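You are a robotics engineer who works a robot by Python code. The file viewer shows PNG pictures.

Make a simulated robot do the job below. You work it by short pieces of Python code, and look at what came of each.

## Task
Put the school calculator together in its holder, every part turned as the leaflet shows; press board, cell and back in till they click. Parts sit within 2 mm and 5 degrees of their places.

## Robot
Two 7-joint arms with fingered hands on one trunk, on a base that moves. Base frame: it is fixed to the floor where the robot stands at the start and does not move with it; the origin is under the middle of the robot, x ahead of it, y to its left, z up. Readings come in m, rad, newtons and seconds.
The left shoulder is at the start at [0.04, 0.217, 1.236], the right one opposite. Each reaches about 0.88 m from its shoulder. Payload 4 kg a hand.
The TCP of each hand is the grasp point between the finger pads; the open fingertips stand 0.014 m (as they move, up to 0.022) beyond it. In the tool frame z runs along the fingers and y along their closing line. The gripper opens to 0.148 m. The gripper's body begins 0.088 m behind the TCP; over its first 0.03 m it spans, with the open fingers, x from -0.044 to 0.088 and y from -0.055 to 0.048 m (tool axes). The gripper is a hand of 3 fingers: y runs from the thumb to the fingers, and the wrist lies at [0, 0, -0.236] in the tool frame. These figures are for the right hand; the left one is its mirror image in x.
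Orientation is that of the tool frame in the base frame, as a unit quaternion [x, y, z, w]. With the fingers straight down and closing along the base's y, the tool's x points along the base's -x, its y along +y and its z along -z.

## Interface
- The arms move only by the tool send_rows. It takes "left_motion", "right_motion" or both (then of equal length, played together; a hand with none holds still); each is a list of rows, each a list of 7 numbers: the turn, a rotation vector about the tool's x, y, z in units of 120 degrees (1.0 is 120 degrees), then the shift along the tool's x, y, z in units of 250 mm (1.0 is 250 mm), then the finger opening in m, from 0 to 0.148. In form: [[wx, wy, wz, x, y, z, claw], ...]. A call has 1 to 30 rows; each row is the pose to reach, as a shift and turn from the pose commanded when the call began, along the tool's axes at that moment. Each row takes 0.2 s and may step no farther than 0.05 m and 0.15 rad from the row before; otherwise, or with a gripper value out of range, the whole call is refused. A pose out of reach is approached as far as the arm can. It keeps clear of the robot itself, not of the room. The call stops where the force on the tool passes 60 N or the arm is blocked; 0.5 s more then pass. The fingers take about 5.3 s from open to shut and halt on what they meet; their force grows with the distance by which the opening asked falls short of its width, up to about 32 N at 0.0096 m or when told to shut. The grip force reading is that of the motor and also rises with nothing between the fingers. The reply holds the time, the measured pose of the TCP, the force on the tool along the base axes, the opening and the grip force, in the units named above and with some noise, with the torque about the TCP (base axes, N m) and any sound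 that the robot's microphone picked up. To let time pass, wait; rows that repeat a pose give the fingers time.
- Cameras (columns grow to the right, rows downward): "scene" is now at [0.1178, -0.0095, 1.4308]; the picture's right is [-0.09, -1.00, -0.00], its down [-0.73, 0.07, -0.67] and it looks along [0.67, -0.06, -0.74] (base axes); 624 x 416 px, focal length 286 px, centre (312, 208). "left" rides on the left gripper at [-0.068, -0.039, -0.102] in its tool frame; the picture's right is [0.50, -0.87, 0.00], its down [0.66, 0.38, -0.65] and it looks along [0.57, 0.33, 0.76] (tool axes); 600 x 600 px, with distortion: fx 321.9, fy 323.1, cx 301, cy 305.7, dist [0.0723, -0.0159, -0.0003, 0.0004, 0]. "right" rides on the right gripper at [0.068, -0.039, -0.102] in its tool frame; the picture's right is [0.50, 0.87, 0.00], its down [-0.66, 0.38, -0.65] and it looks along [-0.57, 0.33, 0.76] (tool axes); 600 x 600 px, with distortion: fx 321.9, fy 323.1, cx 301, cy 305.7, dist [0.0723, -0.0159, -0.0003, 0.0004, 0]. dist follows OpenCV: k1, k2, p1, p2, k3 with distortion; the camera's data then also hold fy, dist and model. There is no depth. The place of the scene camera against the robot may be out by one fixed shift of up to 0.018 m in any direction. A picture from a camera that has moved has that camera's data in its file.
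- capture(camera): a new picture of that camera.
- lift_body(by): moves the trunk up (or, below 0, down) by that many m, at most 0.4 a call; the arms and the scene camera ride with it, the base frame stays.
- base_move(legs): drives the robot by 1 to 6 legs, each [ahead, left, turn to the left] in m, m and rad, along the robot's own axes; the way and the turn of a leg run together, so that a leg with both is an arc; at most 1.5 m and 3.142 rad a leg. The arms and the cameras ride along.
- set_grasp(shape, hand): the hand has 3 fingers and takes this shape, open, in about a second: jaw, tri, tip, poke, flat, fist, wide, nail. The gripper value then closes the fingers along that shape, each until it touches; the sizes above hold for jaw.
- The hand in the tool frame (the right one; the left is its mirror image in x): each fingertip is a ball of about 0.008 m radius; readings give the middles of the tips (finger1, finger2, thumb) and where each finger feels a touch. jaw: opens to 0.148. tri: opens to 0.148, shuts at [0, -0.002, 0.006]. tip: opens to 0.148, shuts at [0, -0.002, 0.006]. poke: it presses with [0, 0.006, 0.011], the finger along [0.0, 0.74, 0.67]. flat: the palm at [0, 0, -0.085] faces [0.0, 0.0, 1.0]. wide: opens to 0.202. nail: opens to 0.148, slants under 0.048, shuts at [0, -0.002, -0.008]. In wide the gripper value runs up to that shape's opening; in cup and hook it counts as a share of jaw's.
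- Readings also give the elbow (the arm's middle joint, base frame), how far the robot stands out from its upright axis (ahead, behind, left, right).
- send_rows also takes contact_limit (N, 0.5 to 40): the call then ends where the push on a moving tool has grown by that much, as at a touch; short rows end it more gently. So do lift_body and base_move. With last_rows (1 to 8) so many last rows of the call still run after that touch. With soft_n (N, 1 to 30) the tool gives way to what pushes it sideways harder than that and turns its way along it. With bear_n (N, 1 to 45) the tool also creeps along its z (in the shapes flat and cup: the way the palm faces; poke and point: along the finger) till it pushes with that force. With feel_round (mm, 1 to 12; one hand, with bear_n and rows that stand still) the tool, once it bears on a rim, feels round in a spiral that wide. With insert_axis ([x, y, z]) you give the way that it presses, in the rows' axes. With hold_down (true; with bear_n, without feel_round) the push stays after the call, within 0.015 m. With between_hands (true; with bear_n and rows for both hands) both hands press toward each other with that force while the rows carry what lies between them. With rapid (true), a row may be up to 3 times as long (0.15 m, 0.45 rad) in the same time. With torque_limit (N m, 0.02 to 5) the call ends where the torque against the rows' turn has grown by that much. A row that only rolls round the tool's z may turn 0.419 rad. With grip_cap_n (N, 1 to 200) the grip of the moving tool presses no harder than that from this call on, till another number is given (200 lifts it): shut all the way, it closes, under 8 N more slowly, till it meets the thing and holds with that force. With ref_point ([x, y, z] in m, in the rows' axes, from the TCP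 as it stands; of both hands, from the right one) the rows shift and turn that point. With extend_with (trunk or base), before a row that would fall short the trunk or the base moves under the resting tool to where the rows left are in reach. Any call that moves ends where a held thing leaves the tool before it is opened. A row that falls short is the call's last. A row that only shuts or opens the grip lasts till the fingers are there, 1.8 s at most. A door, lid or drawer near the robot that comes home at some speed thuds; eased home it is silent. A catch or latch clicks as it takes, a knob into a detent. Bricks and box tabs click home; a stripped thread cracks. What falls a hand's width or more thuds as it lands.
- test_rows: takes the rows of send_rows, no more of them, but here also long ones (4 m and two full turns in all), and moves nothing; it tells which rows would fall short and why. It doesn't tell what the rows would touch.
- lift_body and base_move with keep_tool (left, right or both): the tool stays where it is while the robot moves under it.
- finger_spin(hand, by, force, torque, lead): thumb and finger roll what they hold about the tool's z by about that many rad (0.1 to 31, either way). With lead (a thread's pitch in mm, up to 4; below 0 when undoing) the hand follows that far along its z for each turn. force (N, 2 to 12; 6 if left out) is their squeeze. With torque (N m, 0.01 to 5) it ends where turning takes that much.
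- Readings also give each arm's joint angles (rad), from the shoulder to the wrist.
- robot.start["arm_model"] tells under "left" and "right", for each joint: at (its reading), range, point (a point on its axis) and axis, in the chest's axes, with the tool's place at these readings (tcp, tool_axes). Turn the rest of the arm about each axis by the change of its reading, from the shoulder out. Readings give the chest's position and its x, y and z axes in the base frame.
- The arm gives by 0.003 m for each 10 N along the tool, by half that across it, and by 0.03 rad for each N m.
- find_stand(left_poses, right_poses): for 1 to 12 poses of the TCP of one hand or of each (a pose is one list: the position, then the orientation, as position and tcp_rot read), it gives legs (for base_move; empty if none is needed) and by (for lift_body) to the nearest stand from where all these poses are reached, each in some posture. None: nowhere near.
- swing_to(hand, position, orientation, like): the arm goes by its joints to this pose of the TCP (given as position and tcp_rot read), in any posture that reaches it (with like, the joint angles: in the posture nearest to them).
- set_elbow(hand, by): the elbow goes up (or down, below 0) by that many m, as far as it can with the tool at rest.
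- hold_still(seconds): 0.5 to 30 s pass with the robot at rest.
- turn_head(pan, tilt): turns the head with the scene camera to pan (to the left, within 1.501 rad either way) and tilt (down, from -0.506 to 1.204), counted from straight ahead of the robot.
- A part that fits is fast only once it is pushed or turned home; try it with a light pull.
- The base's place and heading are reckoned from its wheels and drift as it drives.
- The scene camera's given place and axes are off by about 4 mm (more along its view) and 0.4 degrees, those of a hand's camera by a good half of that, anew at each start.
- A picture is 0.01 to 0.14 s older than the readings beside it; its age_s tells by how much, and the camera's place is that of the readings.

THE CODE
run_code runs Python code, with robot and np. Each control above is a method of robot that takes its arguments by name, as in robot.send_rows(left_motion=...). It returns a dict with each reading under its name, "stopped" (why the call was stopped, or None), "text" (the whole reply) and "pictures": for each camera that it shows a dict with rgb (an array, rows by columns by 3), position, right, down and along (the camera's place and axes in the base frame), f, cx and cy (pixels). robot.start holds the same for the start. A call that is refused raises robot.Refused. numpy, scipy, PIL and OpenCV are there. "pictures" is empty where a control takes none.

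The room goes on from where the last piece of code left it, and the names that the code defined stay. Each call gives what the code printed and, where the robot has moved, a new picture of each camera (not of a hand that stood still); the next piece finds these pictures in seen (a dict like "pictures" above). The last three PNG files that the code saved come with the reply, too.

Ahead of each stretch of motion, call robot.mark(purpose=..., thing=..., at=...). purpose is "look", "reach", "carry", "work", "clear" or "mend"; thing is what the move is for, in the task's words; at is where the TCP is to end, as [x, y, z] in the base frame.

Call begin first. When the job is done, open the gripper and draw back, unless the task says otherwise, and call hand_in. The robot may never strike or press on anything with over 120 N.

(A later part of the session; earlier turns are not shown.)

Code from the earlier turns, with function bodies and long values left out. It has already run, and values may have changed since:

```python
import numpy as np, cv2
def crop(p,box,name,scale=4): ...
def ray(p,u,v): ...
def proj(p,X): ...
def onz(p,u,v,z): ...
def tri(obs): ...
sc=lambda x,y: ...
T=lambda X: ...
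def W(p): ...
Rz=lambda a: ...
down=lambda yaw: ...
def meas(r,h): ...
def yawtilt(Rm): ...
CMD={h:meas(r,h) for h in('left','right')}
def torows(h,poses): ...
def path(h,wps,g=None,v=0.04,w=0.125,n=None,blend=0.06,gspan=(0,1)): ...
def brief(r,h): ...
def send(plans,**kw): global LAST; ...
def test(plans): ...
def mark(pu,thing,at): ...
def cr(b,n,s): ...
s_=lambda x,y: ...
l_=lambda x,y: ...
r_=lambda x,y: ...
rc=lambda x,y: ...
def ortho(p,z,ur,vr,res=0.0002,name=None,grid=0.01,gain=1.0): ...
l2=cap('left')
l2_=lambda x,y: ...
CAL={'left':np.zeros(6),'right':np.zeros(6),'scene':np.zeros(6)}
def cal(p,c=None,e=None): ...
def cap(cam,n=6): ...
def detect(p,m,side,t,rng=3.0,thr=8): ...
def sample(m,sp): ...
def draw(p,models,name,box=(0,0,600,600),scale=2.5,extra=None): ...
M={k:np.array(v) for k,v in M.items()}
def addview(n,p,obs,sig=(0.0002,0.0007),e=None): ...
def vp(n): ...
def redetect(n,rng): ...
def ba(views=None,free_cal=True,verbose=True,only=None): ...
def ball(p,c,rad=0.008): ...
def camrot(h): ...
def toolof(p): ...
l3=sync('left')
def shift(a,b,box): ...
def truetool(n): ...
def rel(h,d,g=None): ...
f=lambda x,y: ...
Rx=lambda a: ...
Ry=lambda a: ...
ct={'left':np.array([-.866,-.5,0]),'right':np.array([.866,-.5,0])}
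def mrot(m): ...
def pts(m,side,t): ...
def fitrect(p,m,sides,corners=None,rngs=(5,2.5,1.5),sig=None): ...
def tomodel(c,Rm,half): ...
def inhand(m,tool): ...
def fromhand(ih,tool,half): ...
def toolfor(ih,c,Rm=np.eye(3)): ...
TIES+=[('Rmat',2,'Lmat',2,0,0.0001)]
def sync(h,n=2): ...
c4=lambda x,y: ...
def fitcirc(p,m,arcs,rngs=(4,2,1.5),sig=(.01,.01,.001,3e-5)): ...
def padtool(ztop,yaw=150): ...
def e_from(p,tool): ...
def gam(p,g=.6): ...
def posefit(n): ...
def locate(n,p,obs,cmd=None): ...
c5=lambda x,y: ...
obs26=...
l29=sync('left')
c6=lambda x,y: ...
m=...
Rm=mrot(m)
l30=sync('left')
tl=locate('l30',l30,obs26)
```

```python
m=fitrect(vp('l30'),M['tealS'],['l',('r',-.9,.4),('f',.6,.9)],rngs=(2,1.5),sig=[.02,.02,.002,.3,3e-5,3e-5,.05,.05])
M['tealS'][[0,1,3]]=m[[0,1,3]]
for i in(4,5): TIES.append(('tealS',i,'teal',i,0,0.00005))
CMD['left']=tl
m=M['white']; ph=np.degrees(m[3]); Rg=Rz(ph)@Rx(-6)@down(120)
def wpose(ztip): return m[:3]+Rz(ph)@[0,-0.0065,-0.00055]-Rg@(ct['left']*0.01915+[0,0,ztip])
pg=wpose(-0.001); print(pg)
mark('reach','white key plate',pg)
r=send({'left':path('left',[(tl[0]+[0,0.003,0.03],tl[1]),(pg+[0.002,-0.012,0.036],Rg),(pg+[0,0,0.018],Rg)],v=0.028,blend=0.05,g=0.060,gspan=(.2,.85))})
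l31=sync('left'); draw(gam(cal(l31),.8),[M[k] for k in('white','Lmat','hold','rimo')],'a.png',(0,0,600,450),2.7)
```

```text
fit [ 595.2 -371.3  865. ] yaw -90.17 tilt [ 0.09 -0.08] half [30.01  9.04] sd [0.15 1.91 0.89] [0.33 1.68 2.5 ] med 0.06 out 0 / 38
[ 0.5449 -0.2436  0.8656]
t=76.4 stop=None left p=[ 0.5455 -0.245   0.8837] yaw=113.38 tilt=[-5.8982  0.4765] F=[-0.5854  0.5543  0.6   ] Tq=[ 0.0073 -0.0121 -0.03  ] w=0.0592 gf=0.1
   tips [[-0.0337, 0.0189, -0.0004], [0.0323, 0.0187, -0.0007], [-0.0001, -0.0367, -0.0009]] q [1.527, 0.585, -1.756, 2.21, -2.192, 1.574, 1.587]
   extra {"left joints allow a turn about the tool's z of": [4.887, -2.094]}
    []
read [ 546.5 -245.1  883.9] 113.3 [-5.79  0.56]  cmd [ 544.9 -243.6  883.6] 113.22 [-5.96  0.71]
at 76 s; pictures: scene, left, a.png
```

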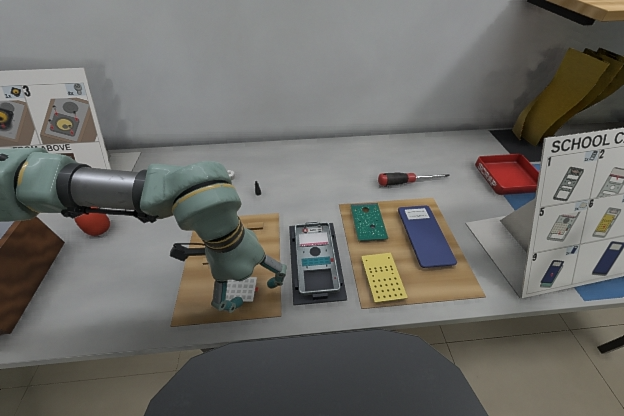

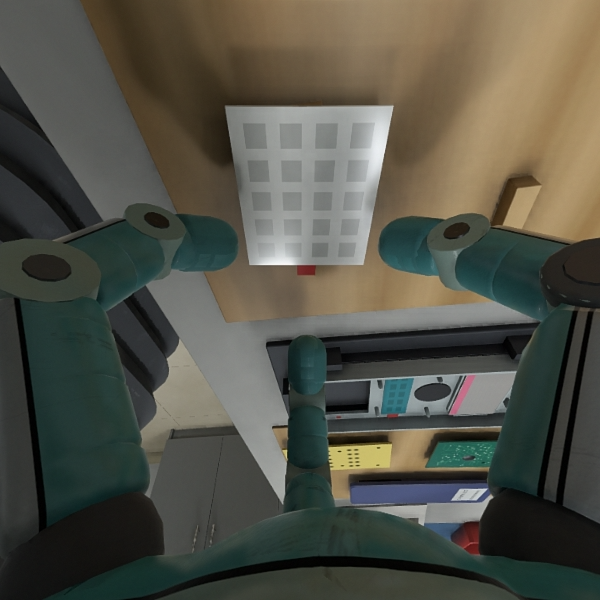

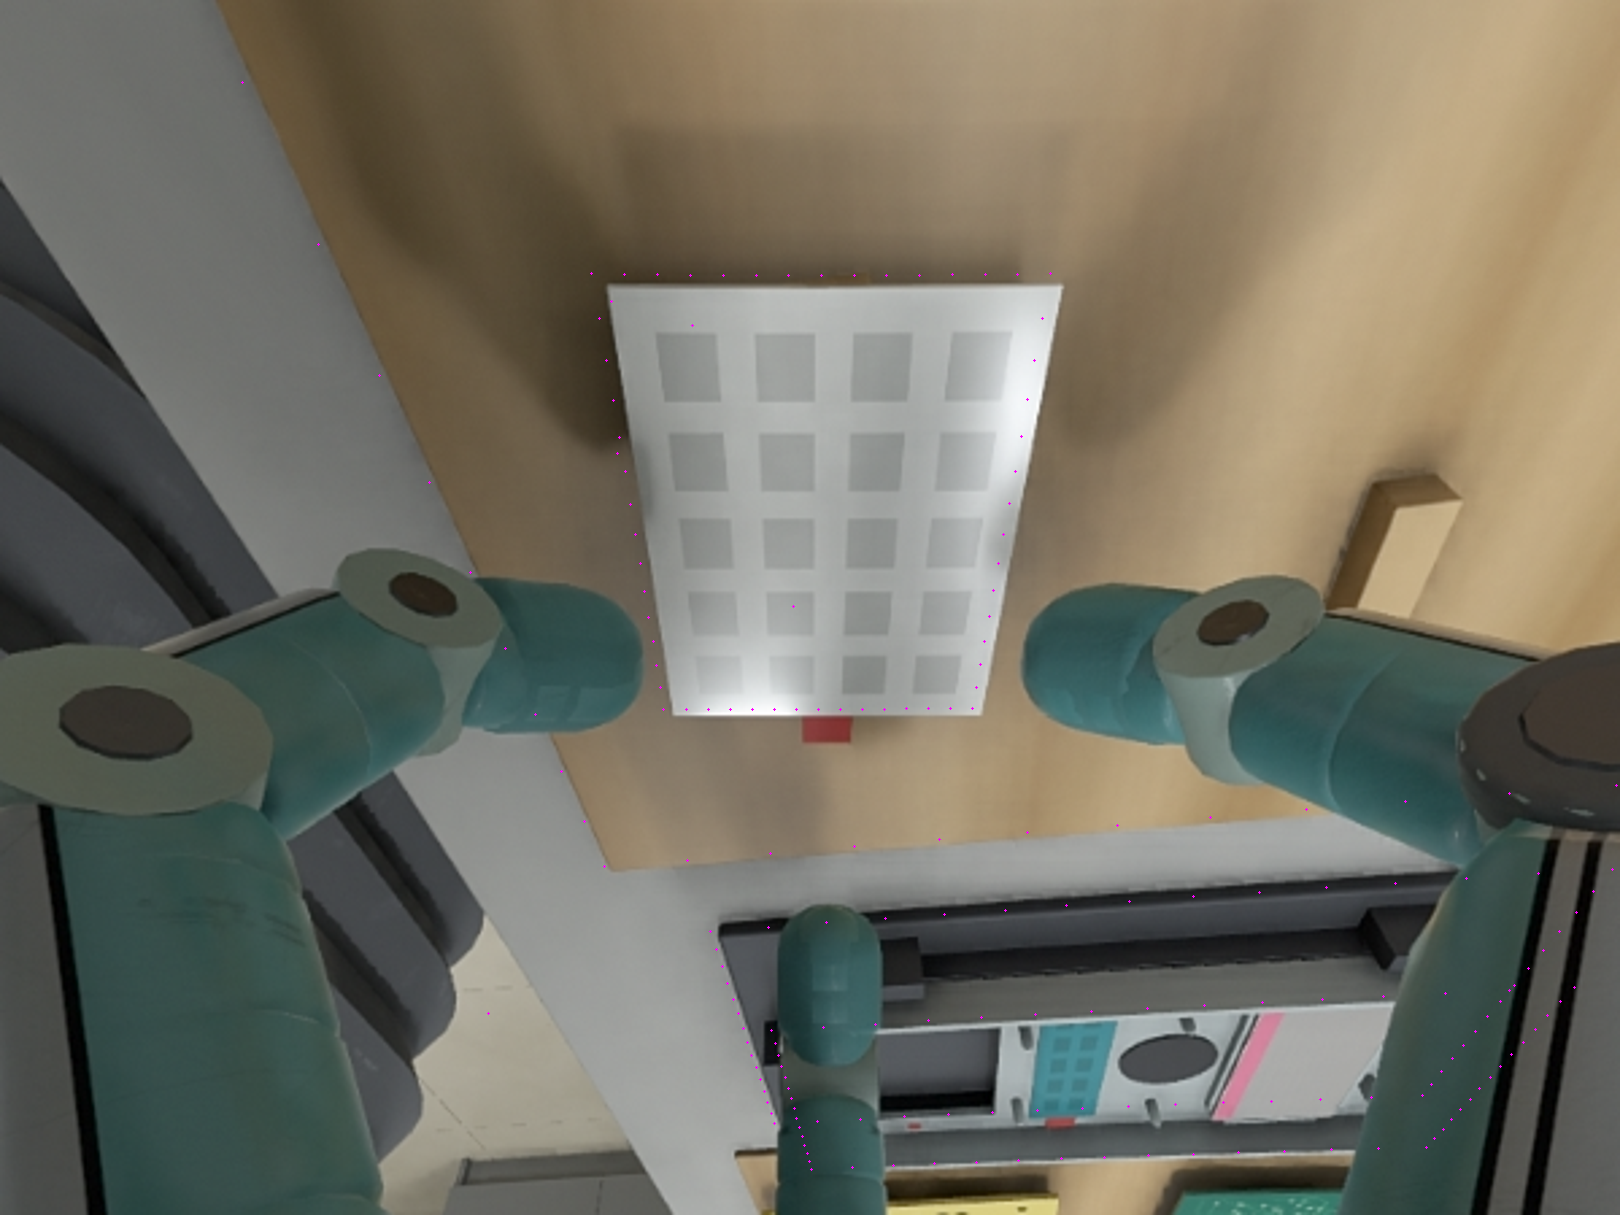

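```python
obs31={'white':[('f',-.1,.9),('n',-.1,.9),('r',.3,.9),('r',-.9,-.3)],'Lmat':[('n',-.1,.3),('r',-.95,-.1)],'hold':[('n',.4,.9)],'padS':[('c',3.3,6)]}
tl=locate('l31',l31,obs31); ba(verbose=False); print(CAL['left']*1000,M['white']*1000,M['Lmat'][2]); tl=truetool('l31')
CMD['left']=tl; m=M['white']; pg=wpose(-0.0003)
r=send({'left':path('left',[(pg+[0,0,0.0015],Rg)],g=0.066,n=3,gspan=(0,.6))})
l32=sync('left'); tl=locate('l32',l32,obs31); print(pg)
for t in r['left_fingertips']: print((tl[0]+tl[1]@t)*1000)
draw(gam(vp('l32'),.8),[M['white']],'a.png',(120,100,500,400),4,extra=sum([ball(vp('l32'),tl[0]+tl[1]@np.array(t)) for t in r['left_fingertips']],[]))
```

```text
l31 inliers 108 / 118 [-1.4 -0.9 -0.1  1.1 -0.3  0.3]
true tool [ 545.2 -244.2  883.2] 113.28 [-5.73  0.56]
[-2.9848  0.1345  1.5754 -1.1639  1.5138  1.2408] [ 547.8984 -218.2064  865.1273 -118.3847   25.1416   30.1615] 0.8524553141216726
true tool [ 545.3 -244.3  883.2] 113.3 [-5.71  0.59]
t=77.4 stop=None left p=[ 0.5444 -0.2444  0.8677] yaw=113.38 tilt=[-6.2343  0.6106] F=[ 0.   0.  -0.3] Tq=[ 0.0218  0.005  -0.03  ] w=0.0662 gf=0.1
   tips [[-0.036, 0.0199, 0.0029], [0.0356, 0.0196, 0.0027], [-0.0006, -0.0413, 0.0032]] q [1.494, 0.588, -1.772, 2.201, -2.222, 1.553, 1.588]
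   extra {"left joints allow a turn about the tool's z of": [4.887, -1.92]}
    []
read [ 544.2 -242.8  868.3] 113.37 [-6.09  0.64]  cmd [ 544.9 -243.6  867.8] 113.22 [-5.96  0.71]
l32 inliers 115 / 118 [ 0.4  0.5  0.6  1.9 -1.6 -0.5]
true tool [ 544.3 -243.4  868. ] 113.32 [-5.97  0.71]
[ 0.5449 -0.2436  0.8663]
[ 511.7702 -218.6831  862.886 ]
[ 540.4356 -283.9555  869.5564]
[ 581.9808 -226.9928  862.5746]
at 77 s; pictures: scene, left, a.png
```

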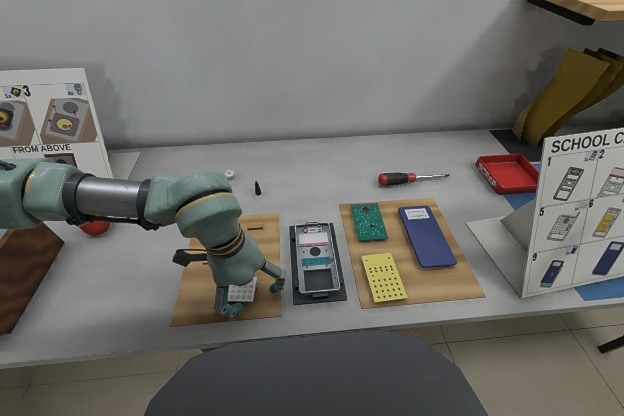

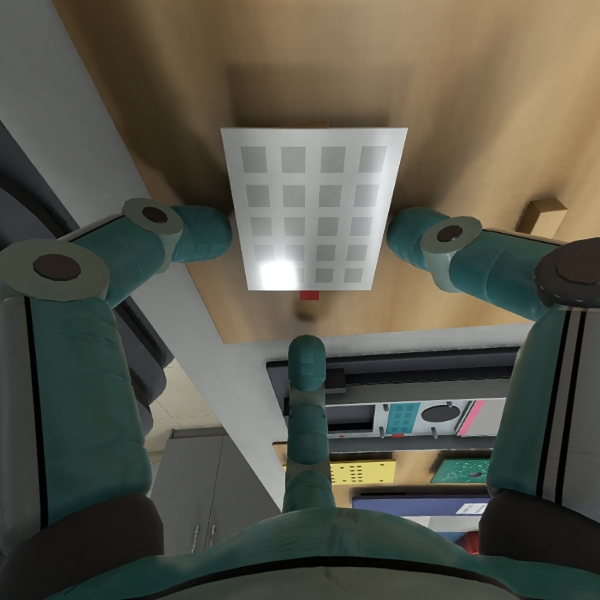

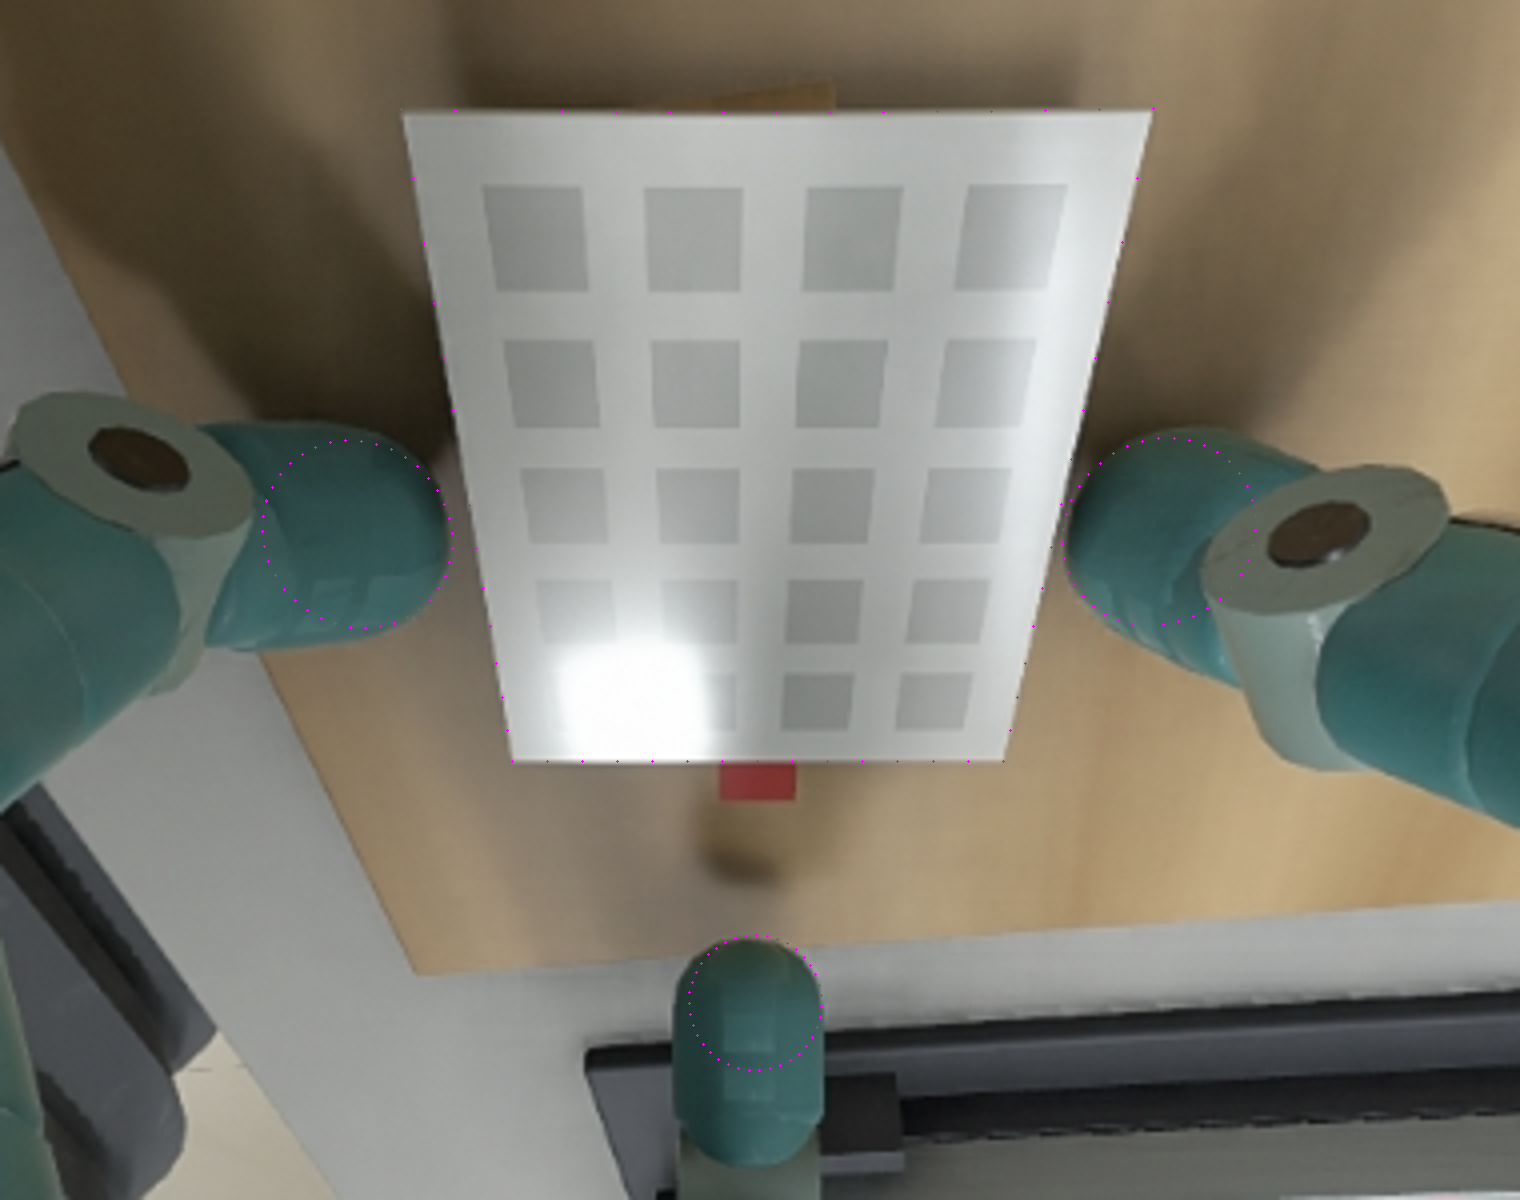

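```python
CMD['left']=tl
d=[0.0005,0,-0.0016]
r=send({'left':[rel('left',d,0.063)]+[rel('left',d,0.0)]*3},grip_cap_n=3)
l33=sync('left'); obs33={k:v for k,v in obs31.items() if k!='white'}; obs33['Lmat']=[('n',-.1,.3),('r',-.95,-.1),('n',-.95,-.7)]; tl=locate('l33',l33,obs33)
def showtips(r,h,tl):
    for t,c in zip(r[h+'_fingertips'],r.get(h+'_touch',[None]*3)): print((tl[0]+tl[1]@t)*1000,None if c is None else tl[1]@(np.array(c)-t)*1000)
showtips(r,'left',tl)
wsides=[('f',0,.9),('n',0,.9),('r',.4,.9),('r',-.9,-.4),'l']
m=fitrect(vp('l33'),M['white'],wsides,rngs=(7,4,2,1.5)); IH=inhand(m,tl); print(IH[0])
draw(gam(vp('l33'),.8),[m],'a.png',(120,100,500,400),4)
```

```text
t=80.9 stop=None left p=[ 0.5446 -0.2449  0.868 ] yaw=113.38 tilt=[-6.2479  0.7721] F=[-0.0163 -1.3341  1.7   ] Tq=[-0.0147  0.0242  0.03  ] w=0.0372 gf=2.7
   tips [[-0.0301, 0.0165, -0.0018], [0.0021, 0.0006, -0.0105], [-0.0001, -0.0311, -0.0079]] q [1.489, 0.59, -1.772, 2.199, -2.224, 1.55, 1.587]
   extra {'left_mean force': [0.1, -0.6, 0.87], 'left_touch': [[-0.0273, 0.0114, 0.0002], [-0.0018, -0.0063, -0.0014], [-0.0002, -0.0261, -0.0122]], 'right_mean force': [-0.04, 0.15, 0.25], "left joints allow a turn about the tool's z of": [4.887, -1.92]}
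    []
read [ 543.7 -242.9  865.6] 113.42 [-6.26  0.74]  cmd [ 544.8 -243.4  866.4] 113.32 [-5.97  0.71]
l33 inliers 72 / 76 [0.5 0.8 0.4 0.4 1.1 0. ]
true tool [ 544.2 -243.8  866. ] 113.46 [-6.25  0.68]
[ 517.1392 -222.6651  865.7756] [ 5.7693 -0.7566 -1.9983]
[ 544.6602 -244.8067  876.6235] [ 4.6644  5.2933 -9.7906]
[ 572.8218 -230.5573  872.1101] [-4.5738 -1.4164  4.5359]
fit [ 552.4 -210.1  879.7] yaw 1.47 tilt [ 9.45 -3.7 ] half [25.14 30.16] sd [2.07 2.92 5.6 ] [1.57 4.22 1.71] med 0.12 out 2 / 18
[-0.0262 -0.02   -0.0175]
at 81 s; pictures: scene, left, a.png
```

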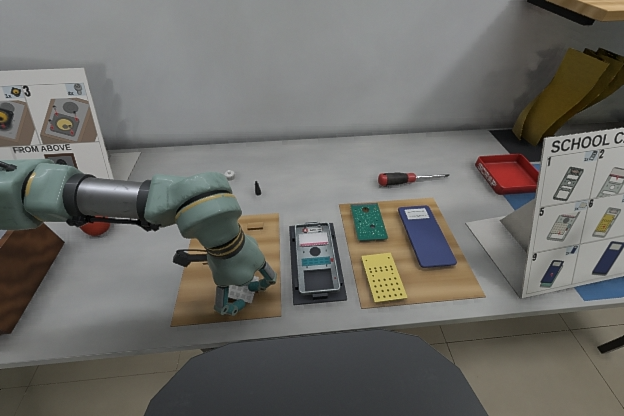

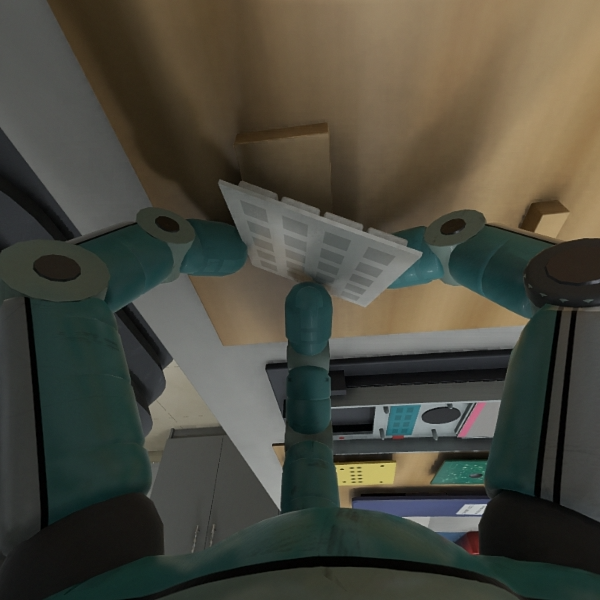

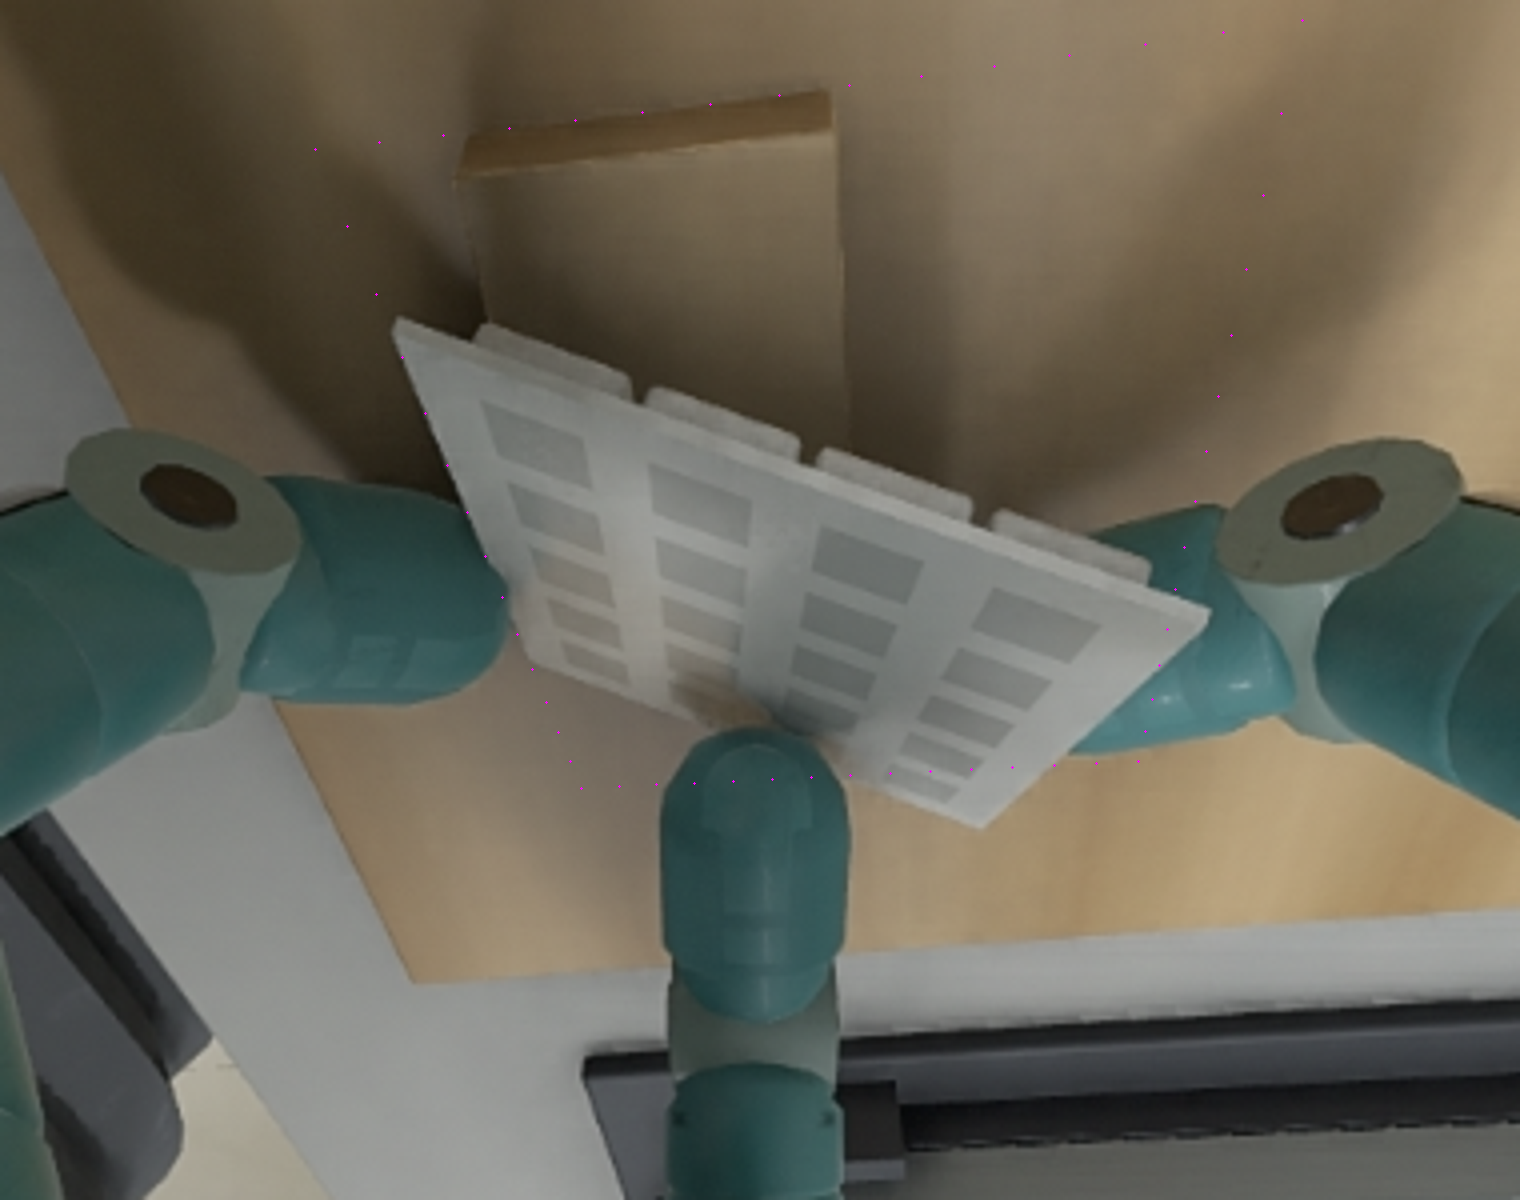

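```python
l33=sync('left'); tl=locate('l33',l33,obs33)
c4=lambda x,y:np.array([120+x/4-.5,100+y/4-.5])
m=fitrect(vp('l33'),M['white'],['f',('n',0,.9),('r',.4,.9),('r',-.9,-.4)],dict(nl=c4(392,335),fl=c4(1207,627),fr=c4(983,828),nr=c4(527,660)),rngs=(2,1.5))
for s in 'fn': print(pts(m,s,np.array([-1.,1]))*1000)
print([onz(vp('l33'),*c4(*q),0.8605)*1000 for q in((457,180),(833,133),(850,440))])
draw(gam(vp('l33'),.8),[m],'a.png',(120,100,500,400),4)
```

```text
read [ 543.7 -242.9  865.6] 113.42 [-6.26  0.74]  cmd [ 544.8 -243.4  866.4] 113.32 [-5.97  0.71]
l33 inliers 71 / 76 [0.5 0.8 0.4 0.3 1.2 0.1]
true tool [ 544.2 -243.8  866. ] 113.46 [-6.25  0.68]
fit [ 547.2 -223.2  876.2] yaw -13.29 tilt [ 27.08 -25.22] half [25.14 30.16] sd [0.1  0.93 0.67] [0.25 0.37 0.23] med 0.04 out 1 / 55
[[ 566.5762 -256.2938  867.8799]
 [ 573.2458 -205.311   899.4254]]
[[ 521.0574 -241.0664  852.8938]
 [ 527.727  -190.0836  884.4393]]
[array([ 528.1856, -191.1753,  860.5   ]), array([ 555.001 , -191.1214,  860.5   ]), array([ 555.2622, -214.6873,  860.5   ])]
at 81 s; pictures: a.png
```

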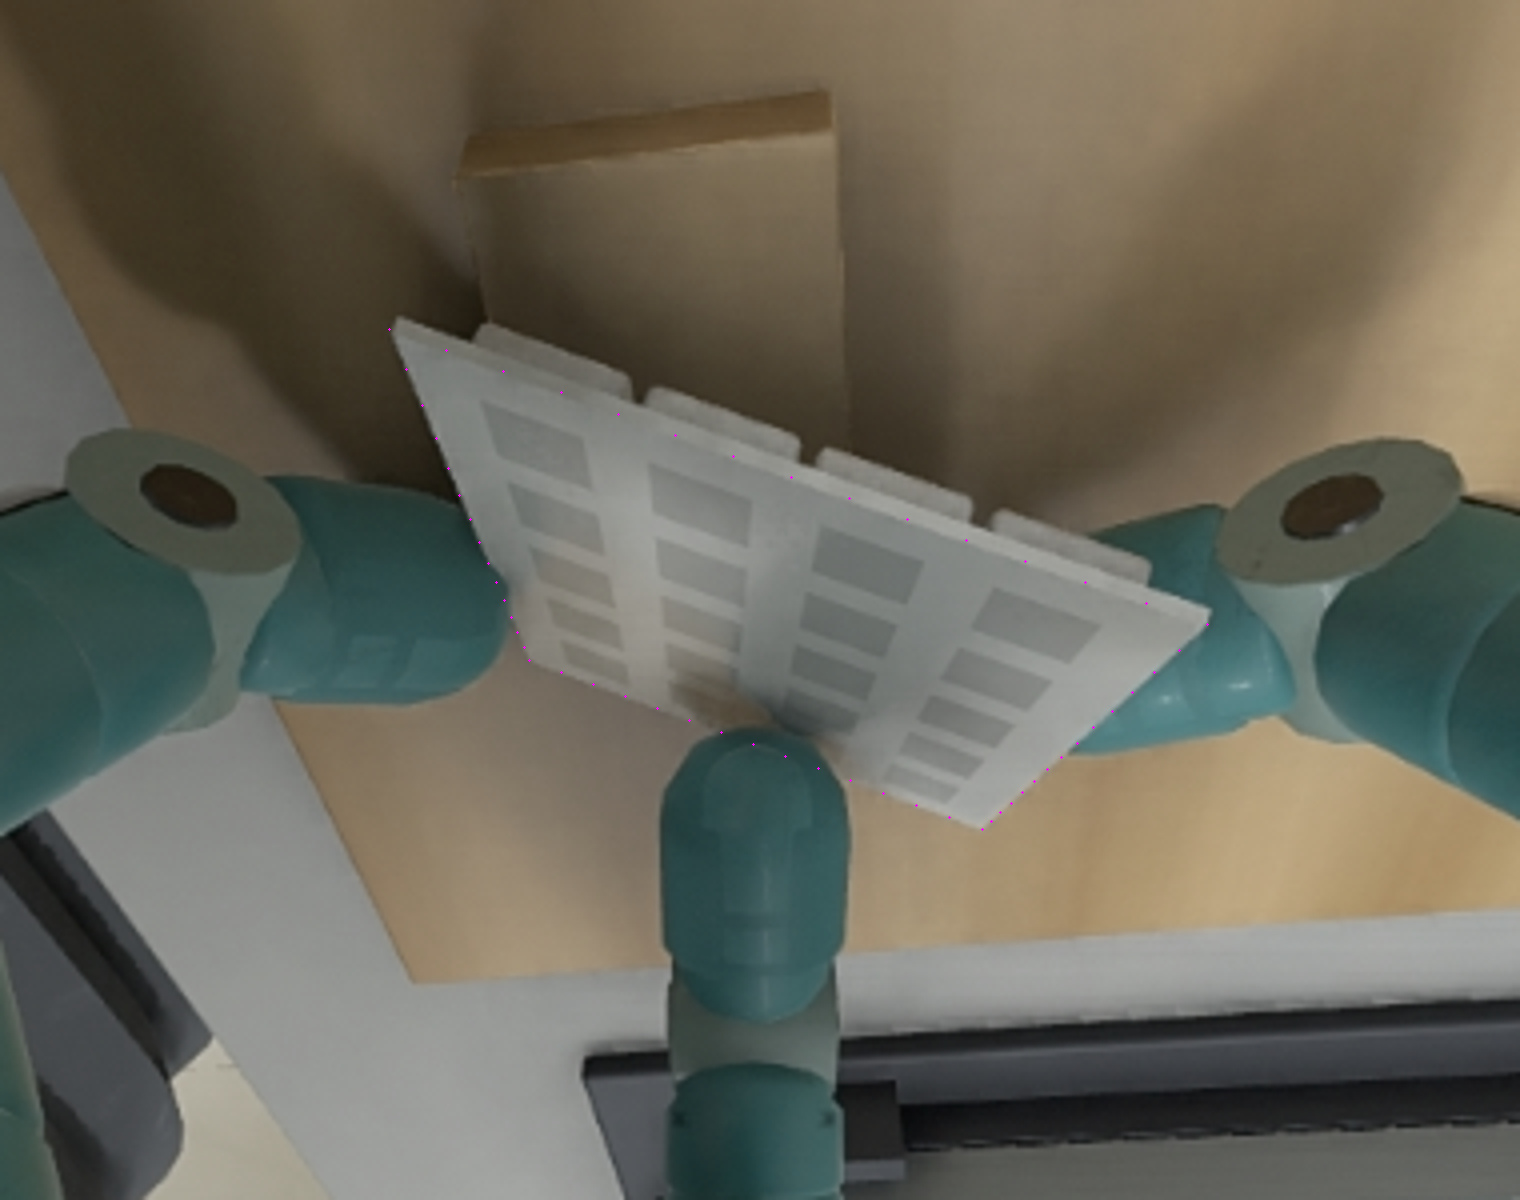

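```python
CMD['left']=tl
mark('mend','white key plate',tl[0]+[-0.0015,0.003,0.005])
r=send({'left':[rel('left',[-0.0003*k,0.0005*k,z],g) for k,(z,g) in enumerate([(0.0015,0.041),(0.0028,0.045),(0.0038,0.049),(0.0045,0.053),(0.005,0.057),(0.005,0.061),(0.005,0.066)])]})
l34=sync('left'); tl=locate('l34',l34,obs33)
crop(gam(l34,.8),(120,60,500,400),'a.png',4)
def slant(p,px,az,tip):
    t0,R0=toolof(p); o,d=ray(cal(p),*px); o=R0.T@(o-t0); d=R0.T@d
    rad=np.array([np.cos(az),np.sin(az),0]); lat=np.cross([0,0,1],rad); lat*=np.sign(lat@ct['left'])
    X=o+d*(0.0095-o@lat)/(d@lat); a=X@rad-tip[0]; b=tip[1]-X[2]; return round(np.degrees(np.arctan2(a,b)),1),round(np.hypot(a,b)*1000,1)
for p,a,b,tip in[(l2,(170,230),(452.5,225.7),(.0311,-.008)),(l3,(158,225),(461,224),(.034,-.0058)),(l31,(156.5,220),(457,230.5),(.0376,-.0007)),(l32,(155,214),(450,233),(.0411,.003))]:
    print(tip,slant(p,a,np.radians(150),tip),slant(p,b,np.radians(-90),tip))
```

```text
t=83.3 stop=None left p=[ 0.5433 -0.2396  0.8718] yaw=113.23 tilt=[-6.3236  0.6933] F=[-0.1258  0.7511 -0.6   ] Tq=[-0.0121 -0.0073  0.01  ] w=0.064 gf=0.1
   tips [[-0.0346, 0.0197, 0.0024], [0.0362, 0.0201, 0.0019], [0.0004, -0.0414, 0.0019]] q [1.499, 0.6, -1.766, 2.211, -2.217, 1.557, 1.583]
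   extra {"left joints allow a turn about the tool's z of": [4.887, -2.094]}
    []
read [ 543.1 -241.5  871.4] 113.33 [-6.22  0.68]  cmd [ 542.4 -240.8  871. ] 113.46 [-6.25  0.68]
l34 inliers 69 / 76 [-0.3 -0.5 -0.7  1.1  1.4 -0.9]
true tool [ 543.1 -240.6  871.3] 113.42 [-6.16  0.64]
(0.0311, -0.008) (np.float64(62.6), np.float64(22.3)) (np.float64(67.0), np.float64(22.1))
(0.034, -0.0058) (np.float64(57.7), np.float64(23.7)) (np.float64(58.7), np.float64(22.7))
(0.0376, -0.0007) (np.float64(47.7), np.float64(23.6)) (np.float64(36.6), np.float64(23.5))
(0.0411, 0.003) (np.float64(41.5), np.float64(22.8)) (np.float64(21.5), np.float64(24.0))
at 83 s; pictures: scene, left, a.png
```

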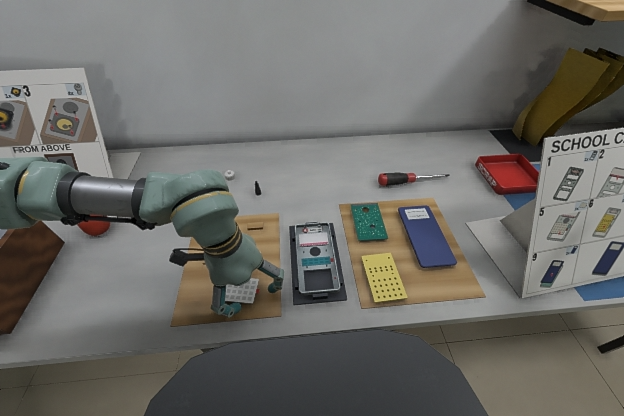

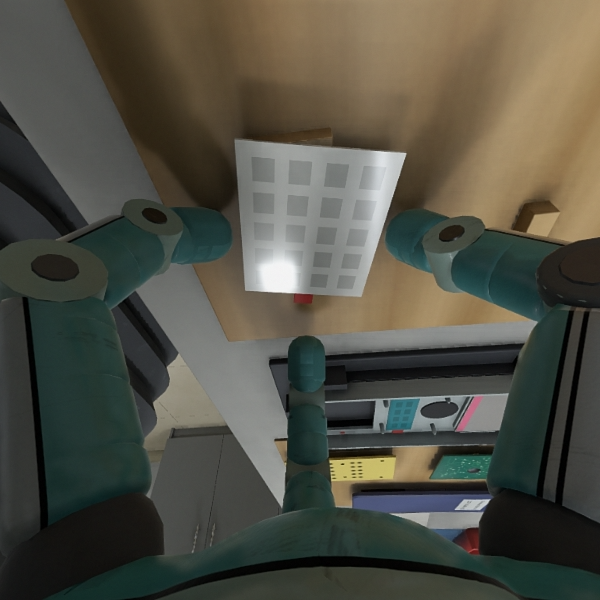

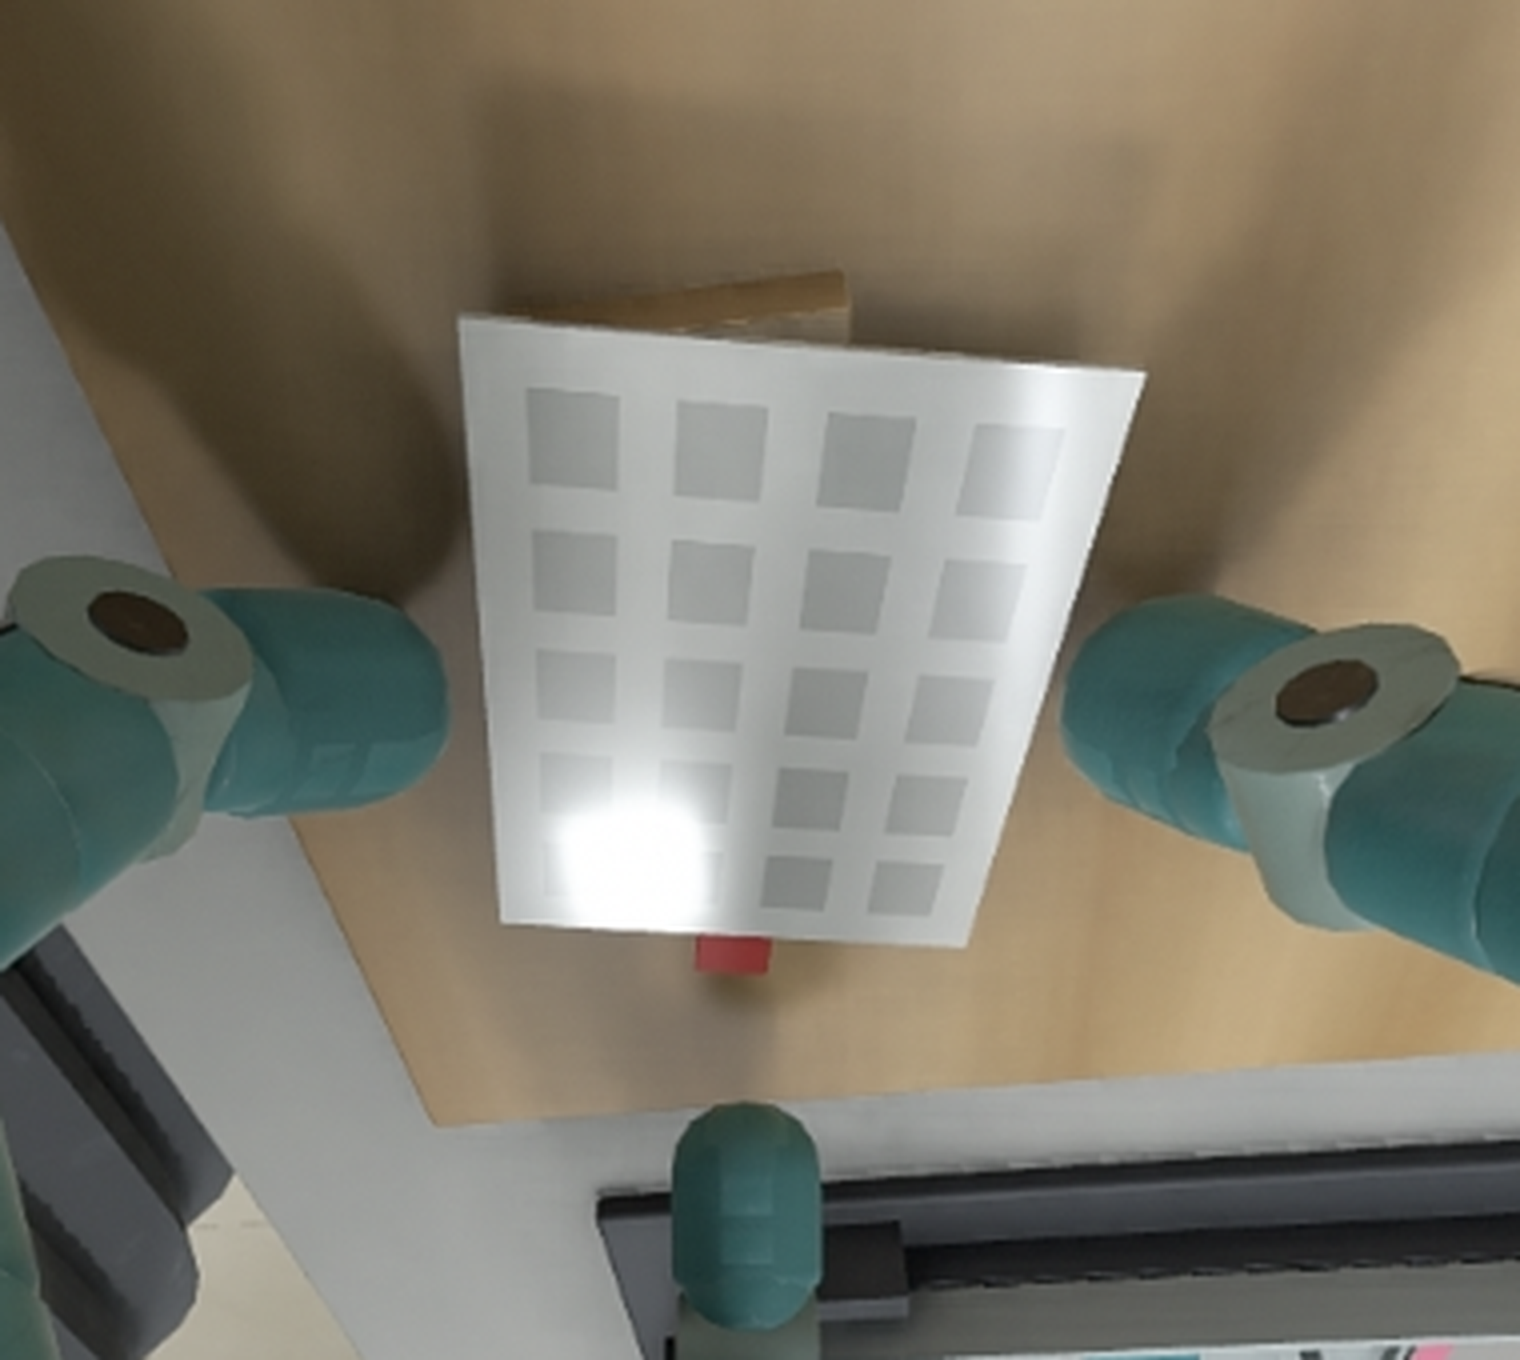

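```python
l34=sync('left'); tl=locate('l34',l34,obs33)
c4=lambda x,y:np.array([120+x/4-.5,60+y/4-.5])
m=fitrect(vp('l34'),M['white'],['f','n',('r',.4,.9),('r',-.9,-.4)],dict(nl=c4(458,320),fl=c4(1146,374),fr=c4(965,947),nr=c4(501,922)),rngs=(2,1.5))
M['white2']=m[:6].copy()
showtips(r,'left',tl)
# stand's right edge from an earlier view
print([onz(vp('l23'),x/2.7-.5,50+y/2.7-.5,M['Lmat'][2])*1000 for x,y in[(75,537)]],[onz(vp('l21'),x/2.7-.5,y/2.7-.5,M['Lmat'][2])*1000 for x,y in[(100,579),(335,567)]])
```

```text
read [ 543.1 -241.5  871.4] 113.33 [-6.22  0.68]  cmd [ 542.4 -240.8  871. ] 113.46 [-6.25  0.68]
l34 inliers 69 / 76 [-0.3 -0.5 -0.6  1.1  1.4 -0.9]
true tool [ 543.1 -240.6  871.3] 113.42 [-6.16  0.64]
fit [ 546.1 -221.3  864.6] yaw -11.18 tilt [-0.02  0.15] half [25.14 30.16] sd [0.11 0.47 0.24] [0.18 0.67 0.38] med 0.06 out 0 / 56
[ 511.2616 -217.058   866.7167] None
[ 539.0825 -281.7693  873.8929] None
[ 581.2457 -224.8279  867.2734] None
[array([ 528.5234, -222.5721,  852.4553])] [array([ 528.574 , -222.7642,  852.4553]), array([ 528.5068, -191.2406,  852.4553])]
at 83 s; pictures: none, as the robot has not moved
```

```python
CMD['left']=tl
m=M['white2']; m[2]=0.8648; ph=np.degrees(m[3]); Rg=Rz(ph)@Rx(-6)@down(120)
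pg=m[:3]+Rz(ph)@[0,-0.0022,0]-Rg@(ct['left']*0.0178+[0,0,-0.0037])+[0,0,0.0057]; print(pg)
r=send({'left':[(p_+[0,0,0],R_,g_) for p_,R_,g_ in path('left',[(pg+[0,0,0.003],Rg)],n=2,g=0.061)]+[(pg+[0,0,0.003],Rg,0.0555)]})
l35=sync('left'); tl=locate('l35',l35,obs33); showtips(r,'left',tl)
m=fitrect(vp('l35'),M['white2'],[('f',0.1,.9),('n',.1,.9),('r',.4,.9),('r',-.9,-.4),('f',-.95,-.7),('n',-.95,-.7)],rngs=(4,2,1.5))
draw(gam(vp('l35'),.8),[m],'a.png',(120,100,500,400),4,extra=sum([ball(vp('l35'),tl[0]+tl[1]@np.array(t)) for t in r['left_fingertips']],[]))
```

```text
[ 0.5422 -0.2412  0.8687]
t=85.3 stop=None left p=[ 0.5425 -0.2429  0.8712] yaw=108.45 tilt=[-6.0609  1.3708] F=[ 0.9454  0.0784 -0.6   ] Tq=[-0.0123  0.0339  0.01  ] w=0.0549 gf=0.1
   tips [[-0.03, 0.018, -0.0043], [0.03, 0.0179, -0.0041], [-0.0005, -0.0349, -0.0042]] q [1.51, 0.592, -1.778, 2.203, -2.196, 1.546, 1.501]
   extra {"left joints allow a turn about the tool's z of": [4.887, -2.094]}
    []
read [ 542.  -242.4  870.9] 108.48 [-6.03  1.34]  cmd [ 542.2 -241.2  871.7] 108.82 [-5.89  1.16]
l35 inliers 69 / 76 [-0.2 -0.2 -0.3  0.8  1.1 -0.9]
true tool [ 542.  -241.9  871. ] 108.57 [-5.99  1.32]
[ 515.4819 -218.8759  873.4663] None
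[ 534.7381 -275.4555  878.7579] None
[ 575.0168 -230.0195  873.1631] None
fit [ 546.4 -221.7  864.5] yaw -10.82 tilt [0.07 0.05] half [25.14 30.16] sd [0.07 0.28 0.18] [0.1  0.37 0.3 ] med 0.06 out 0 / 83
at 85 s; pictures: scene, left, a.png
```

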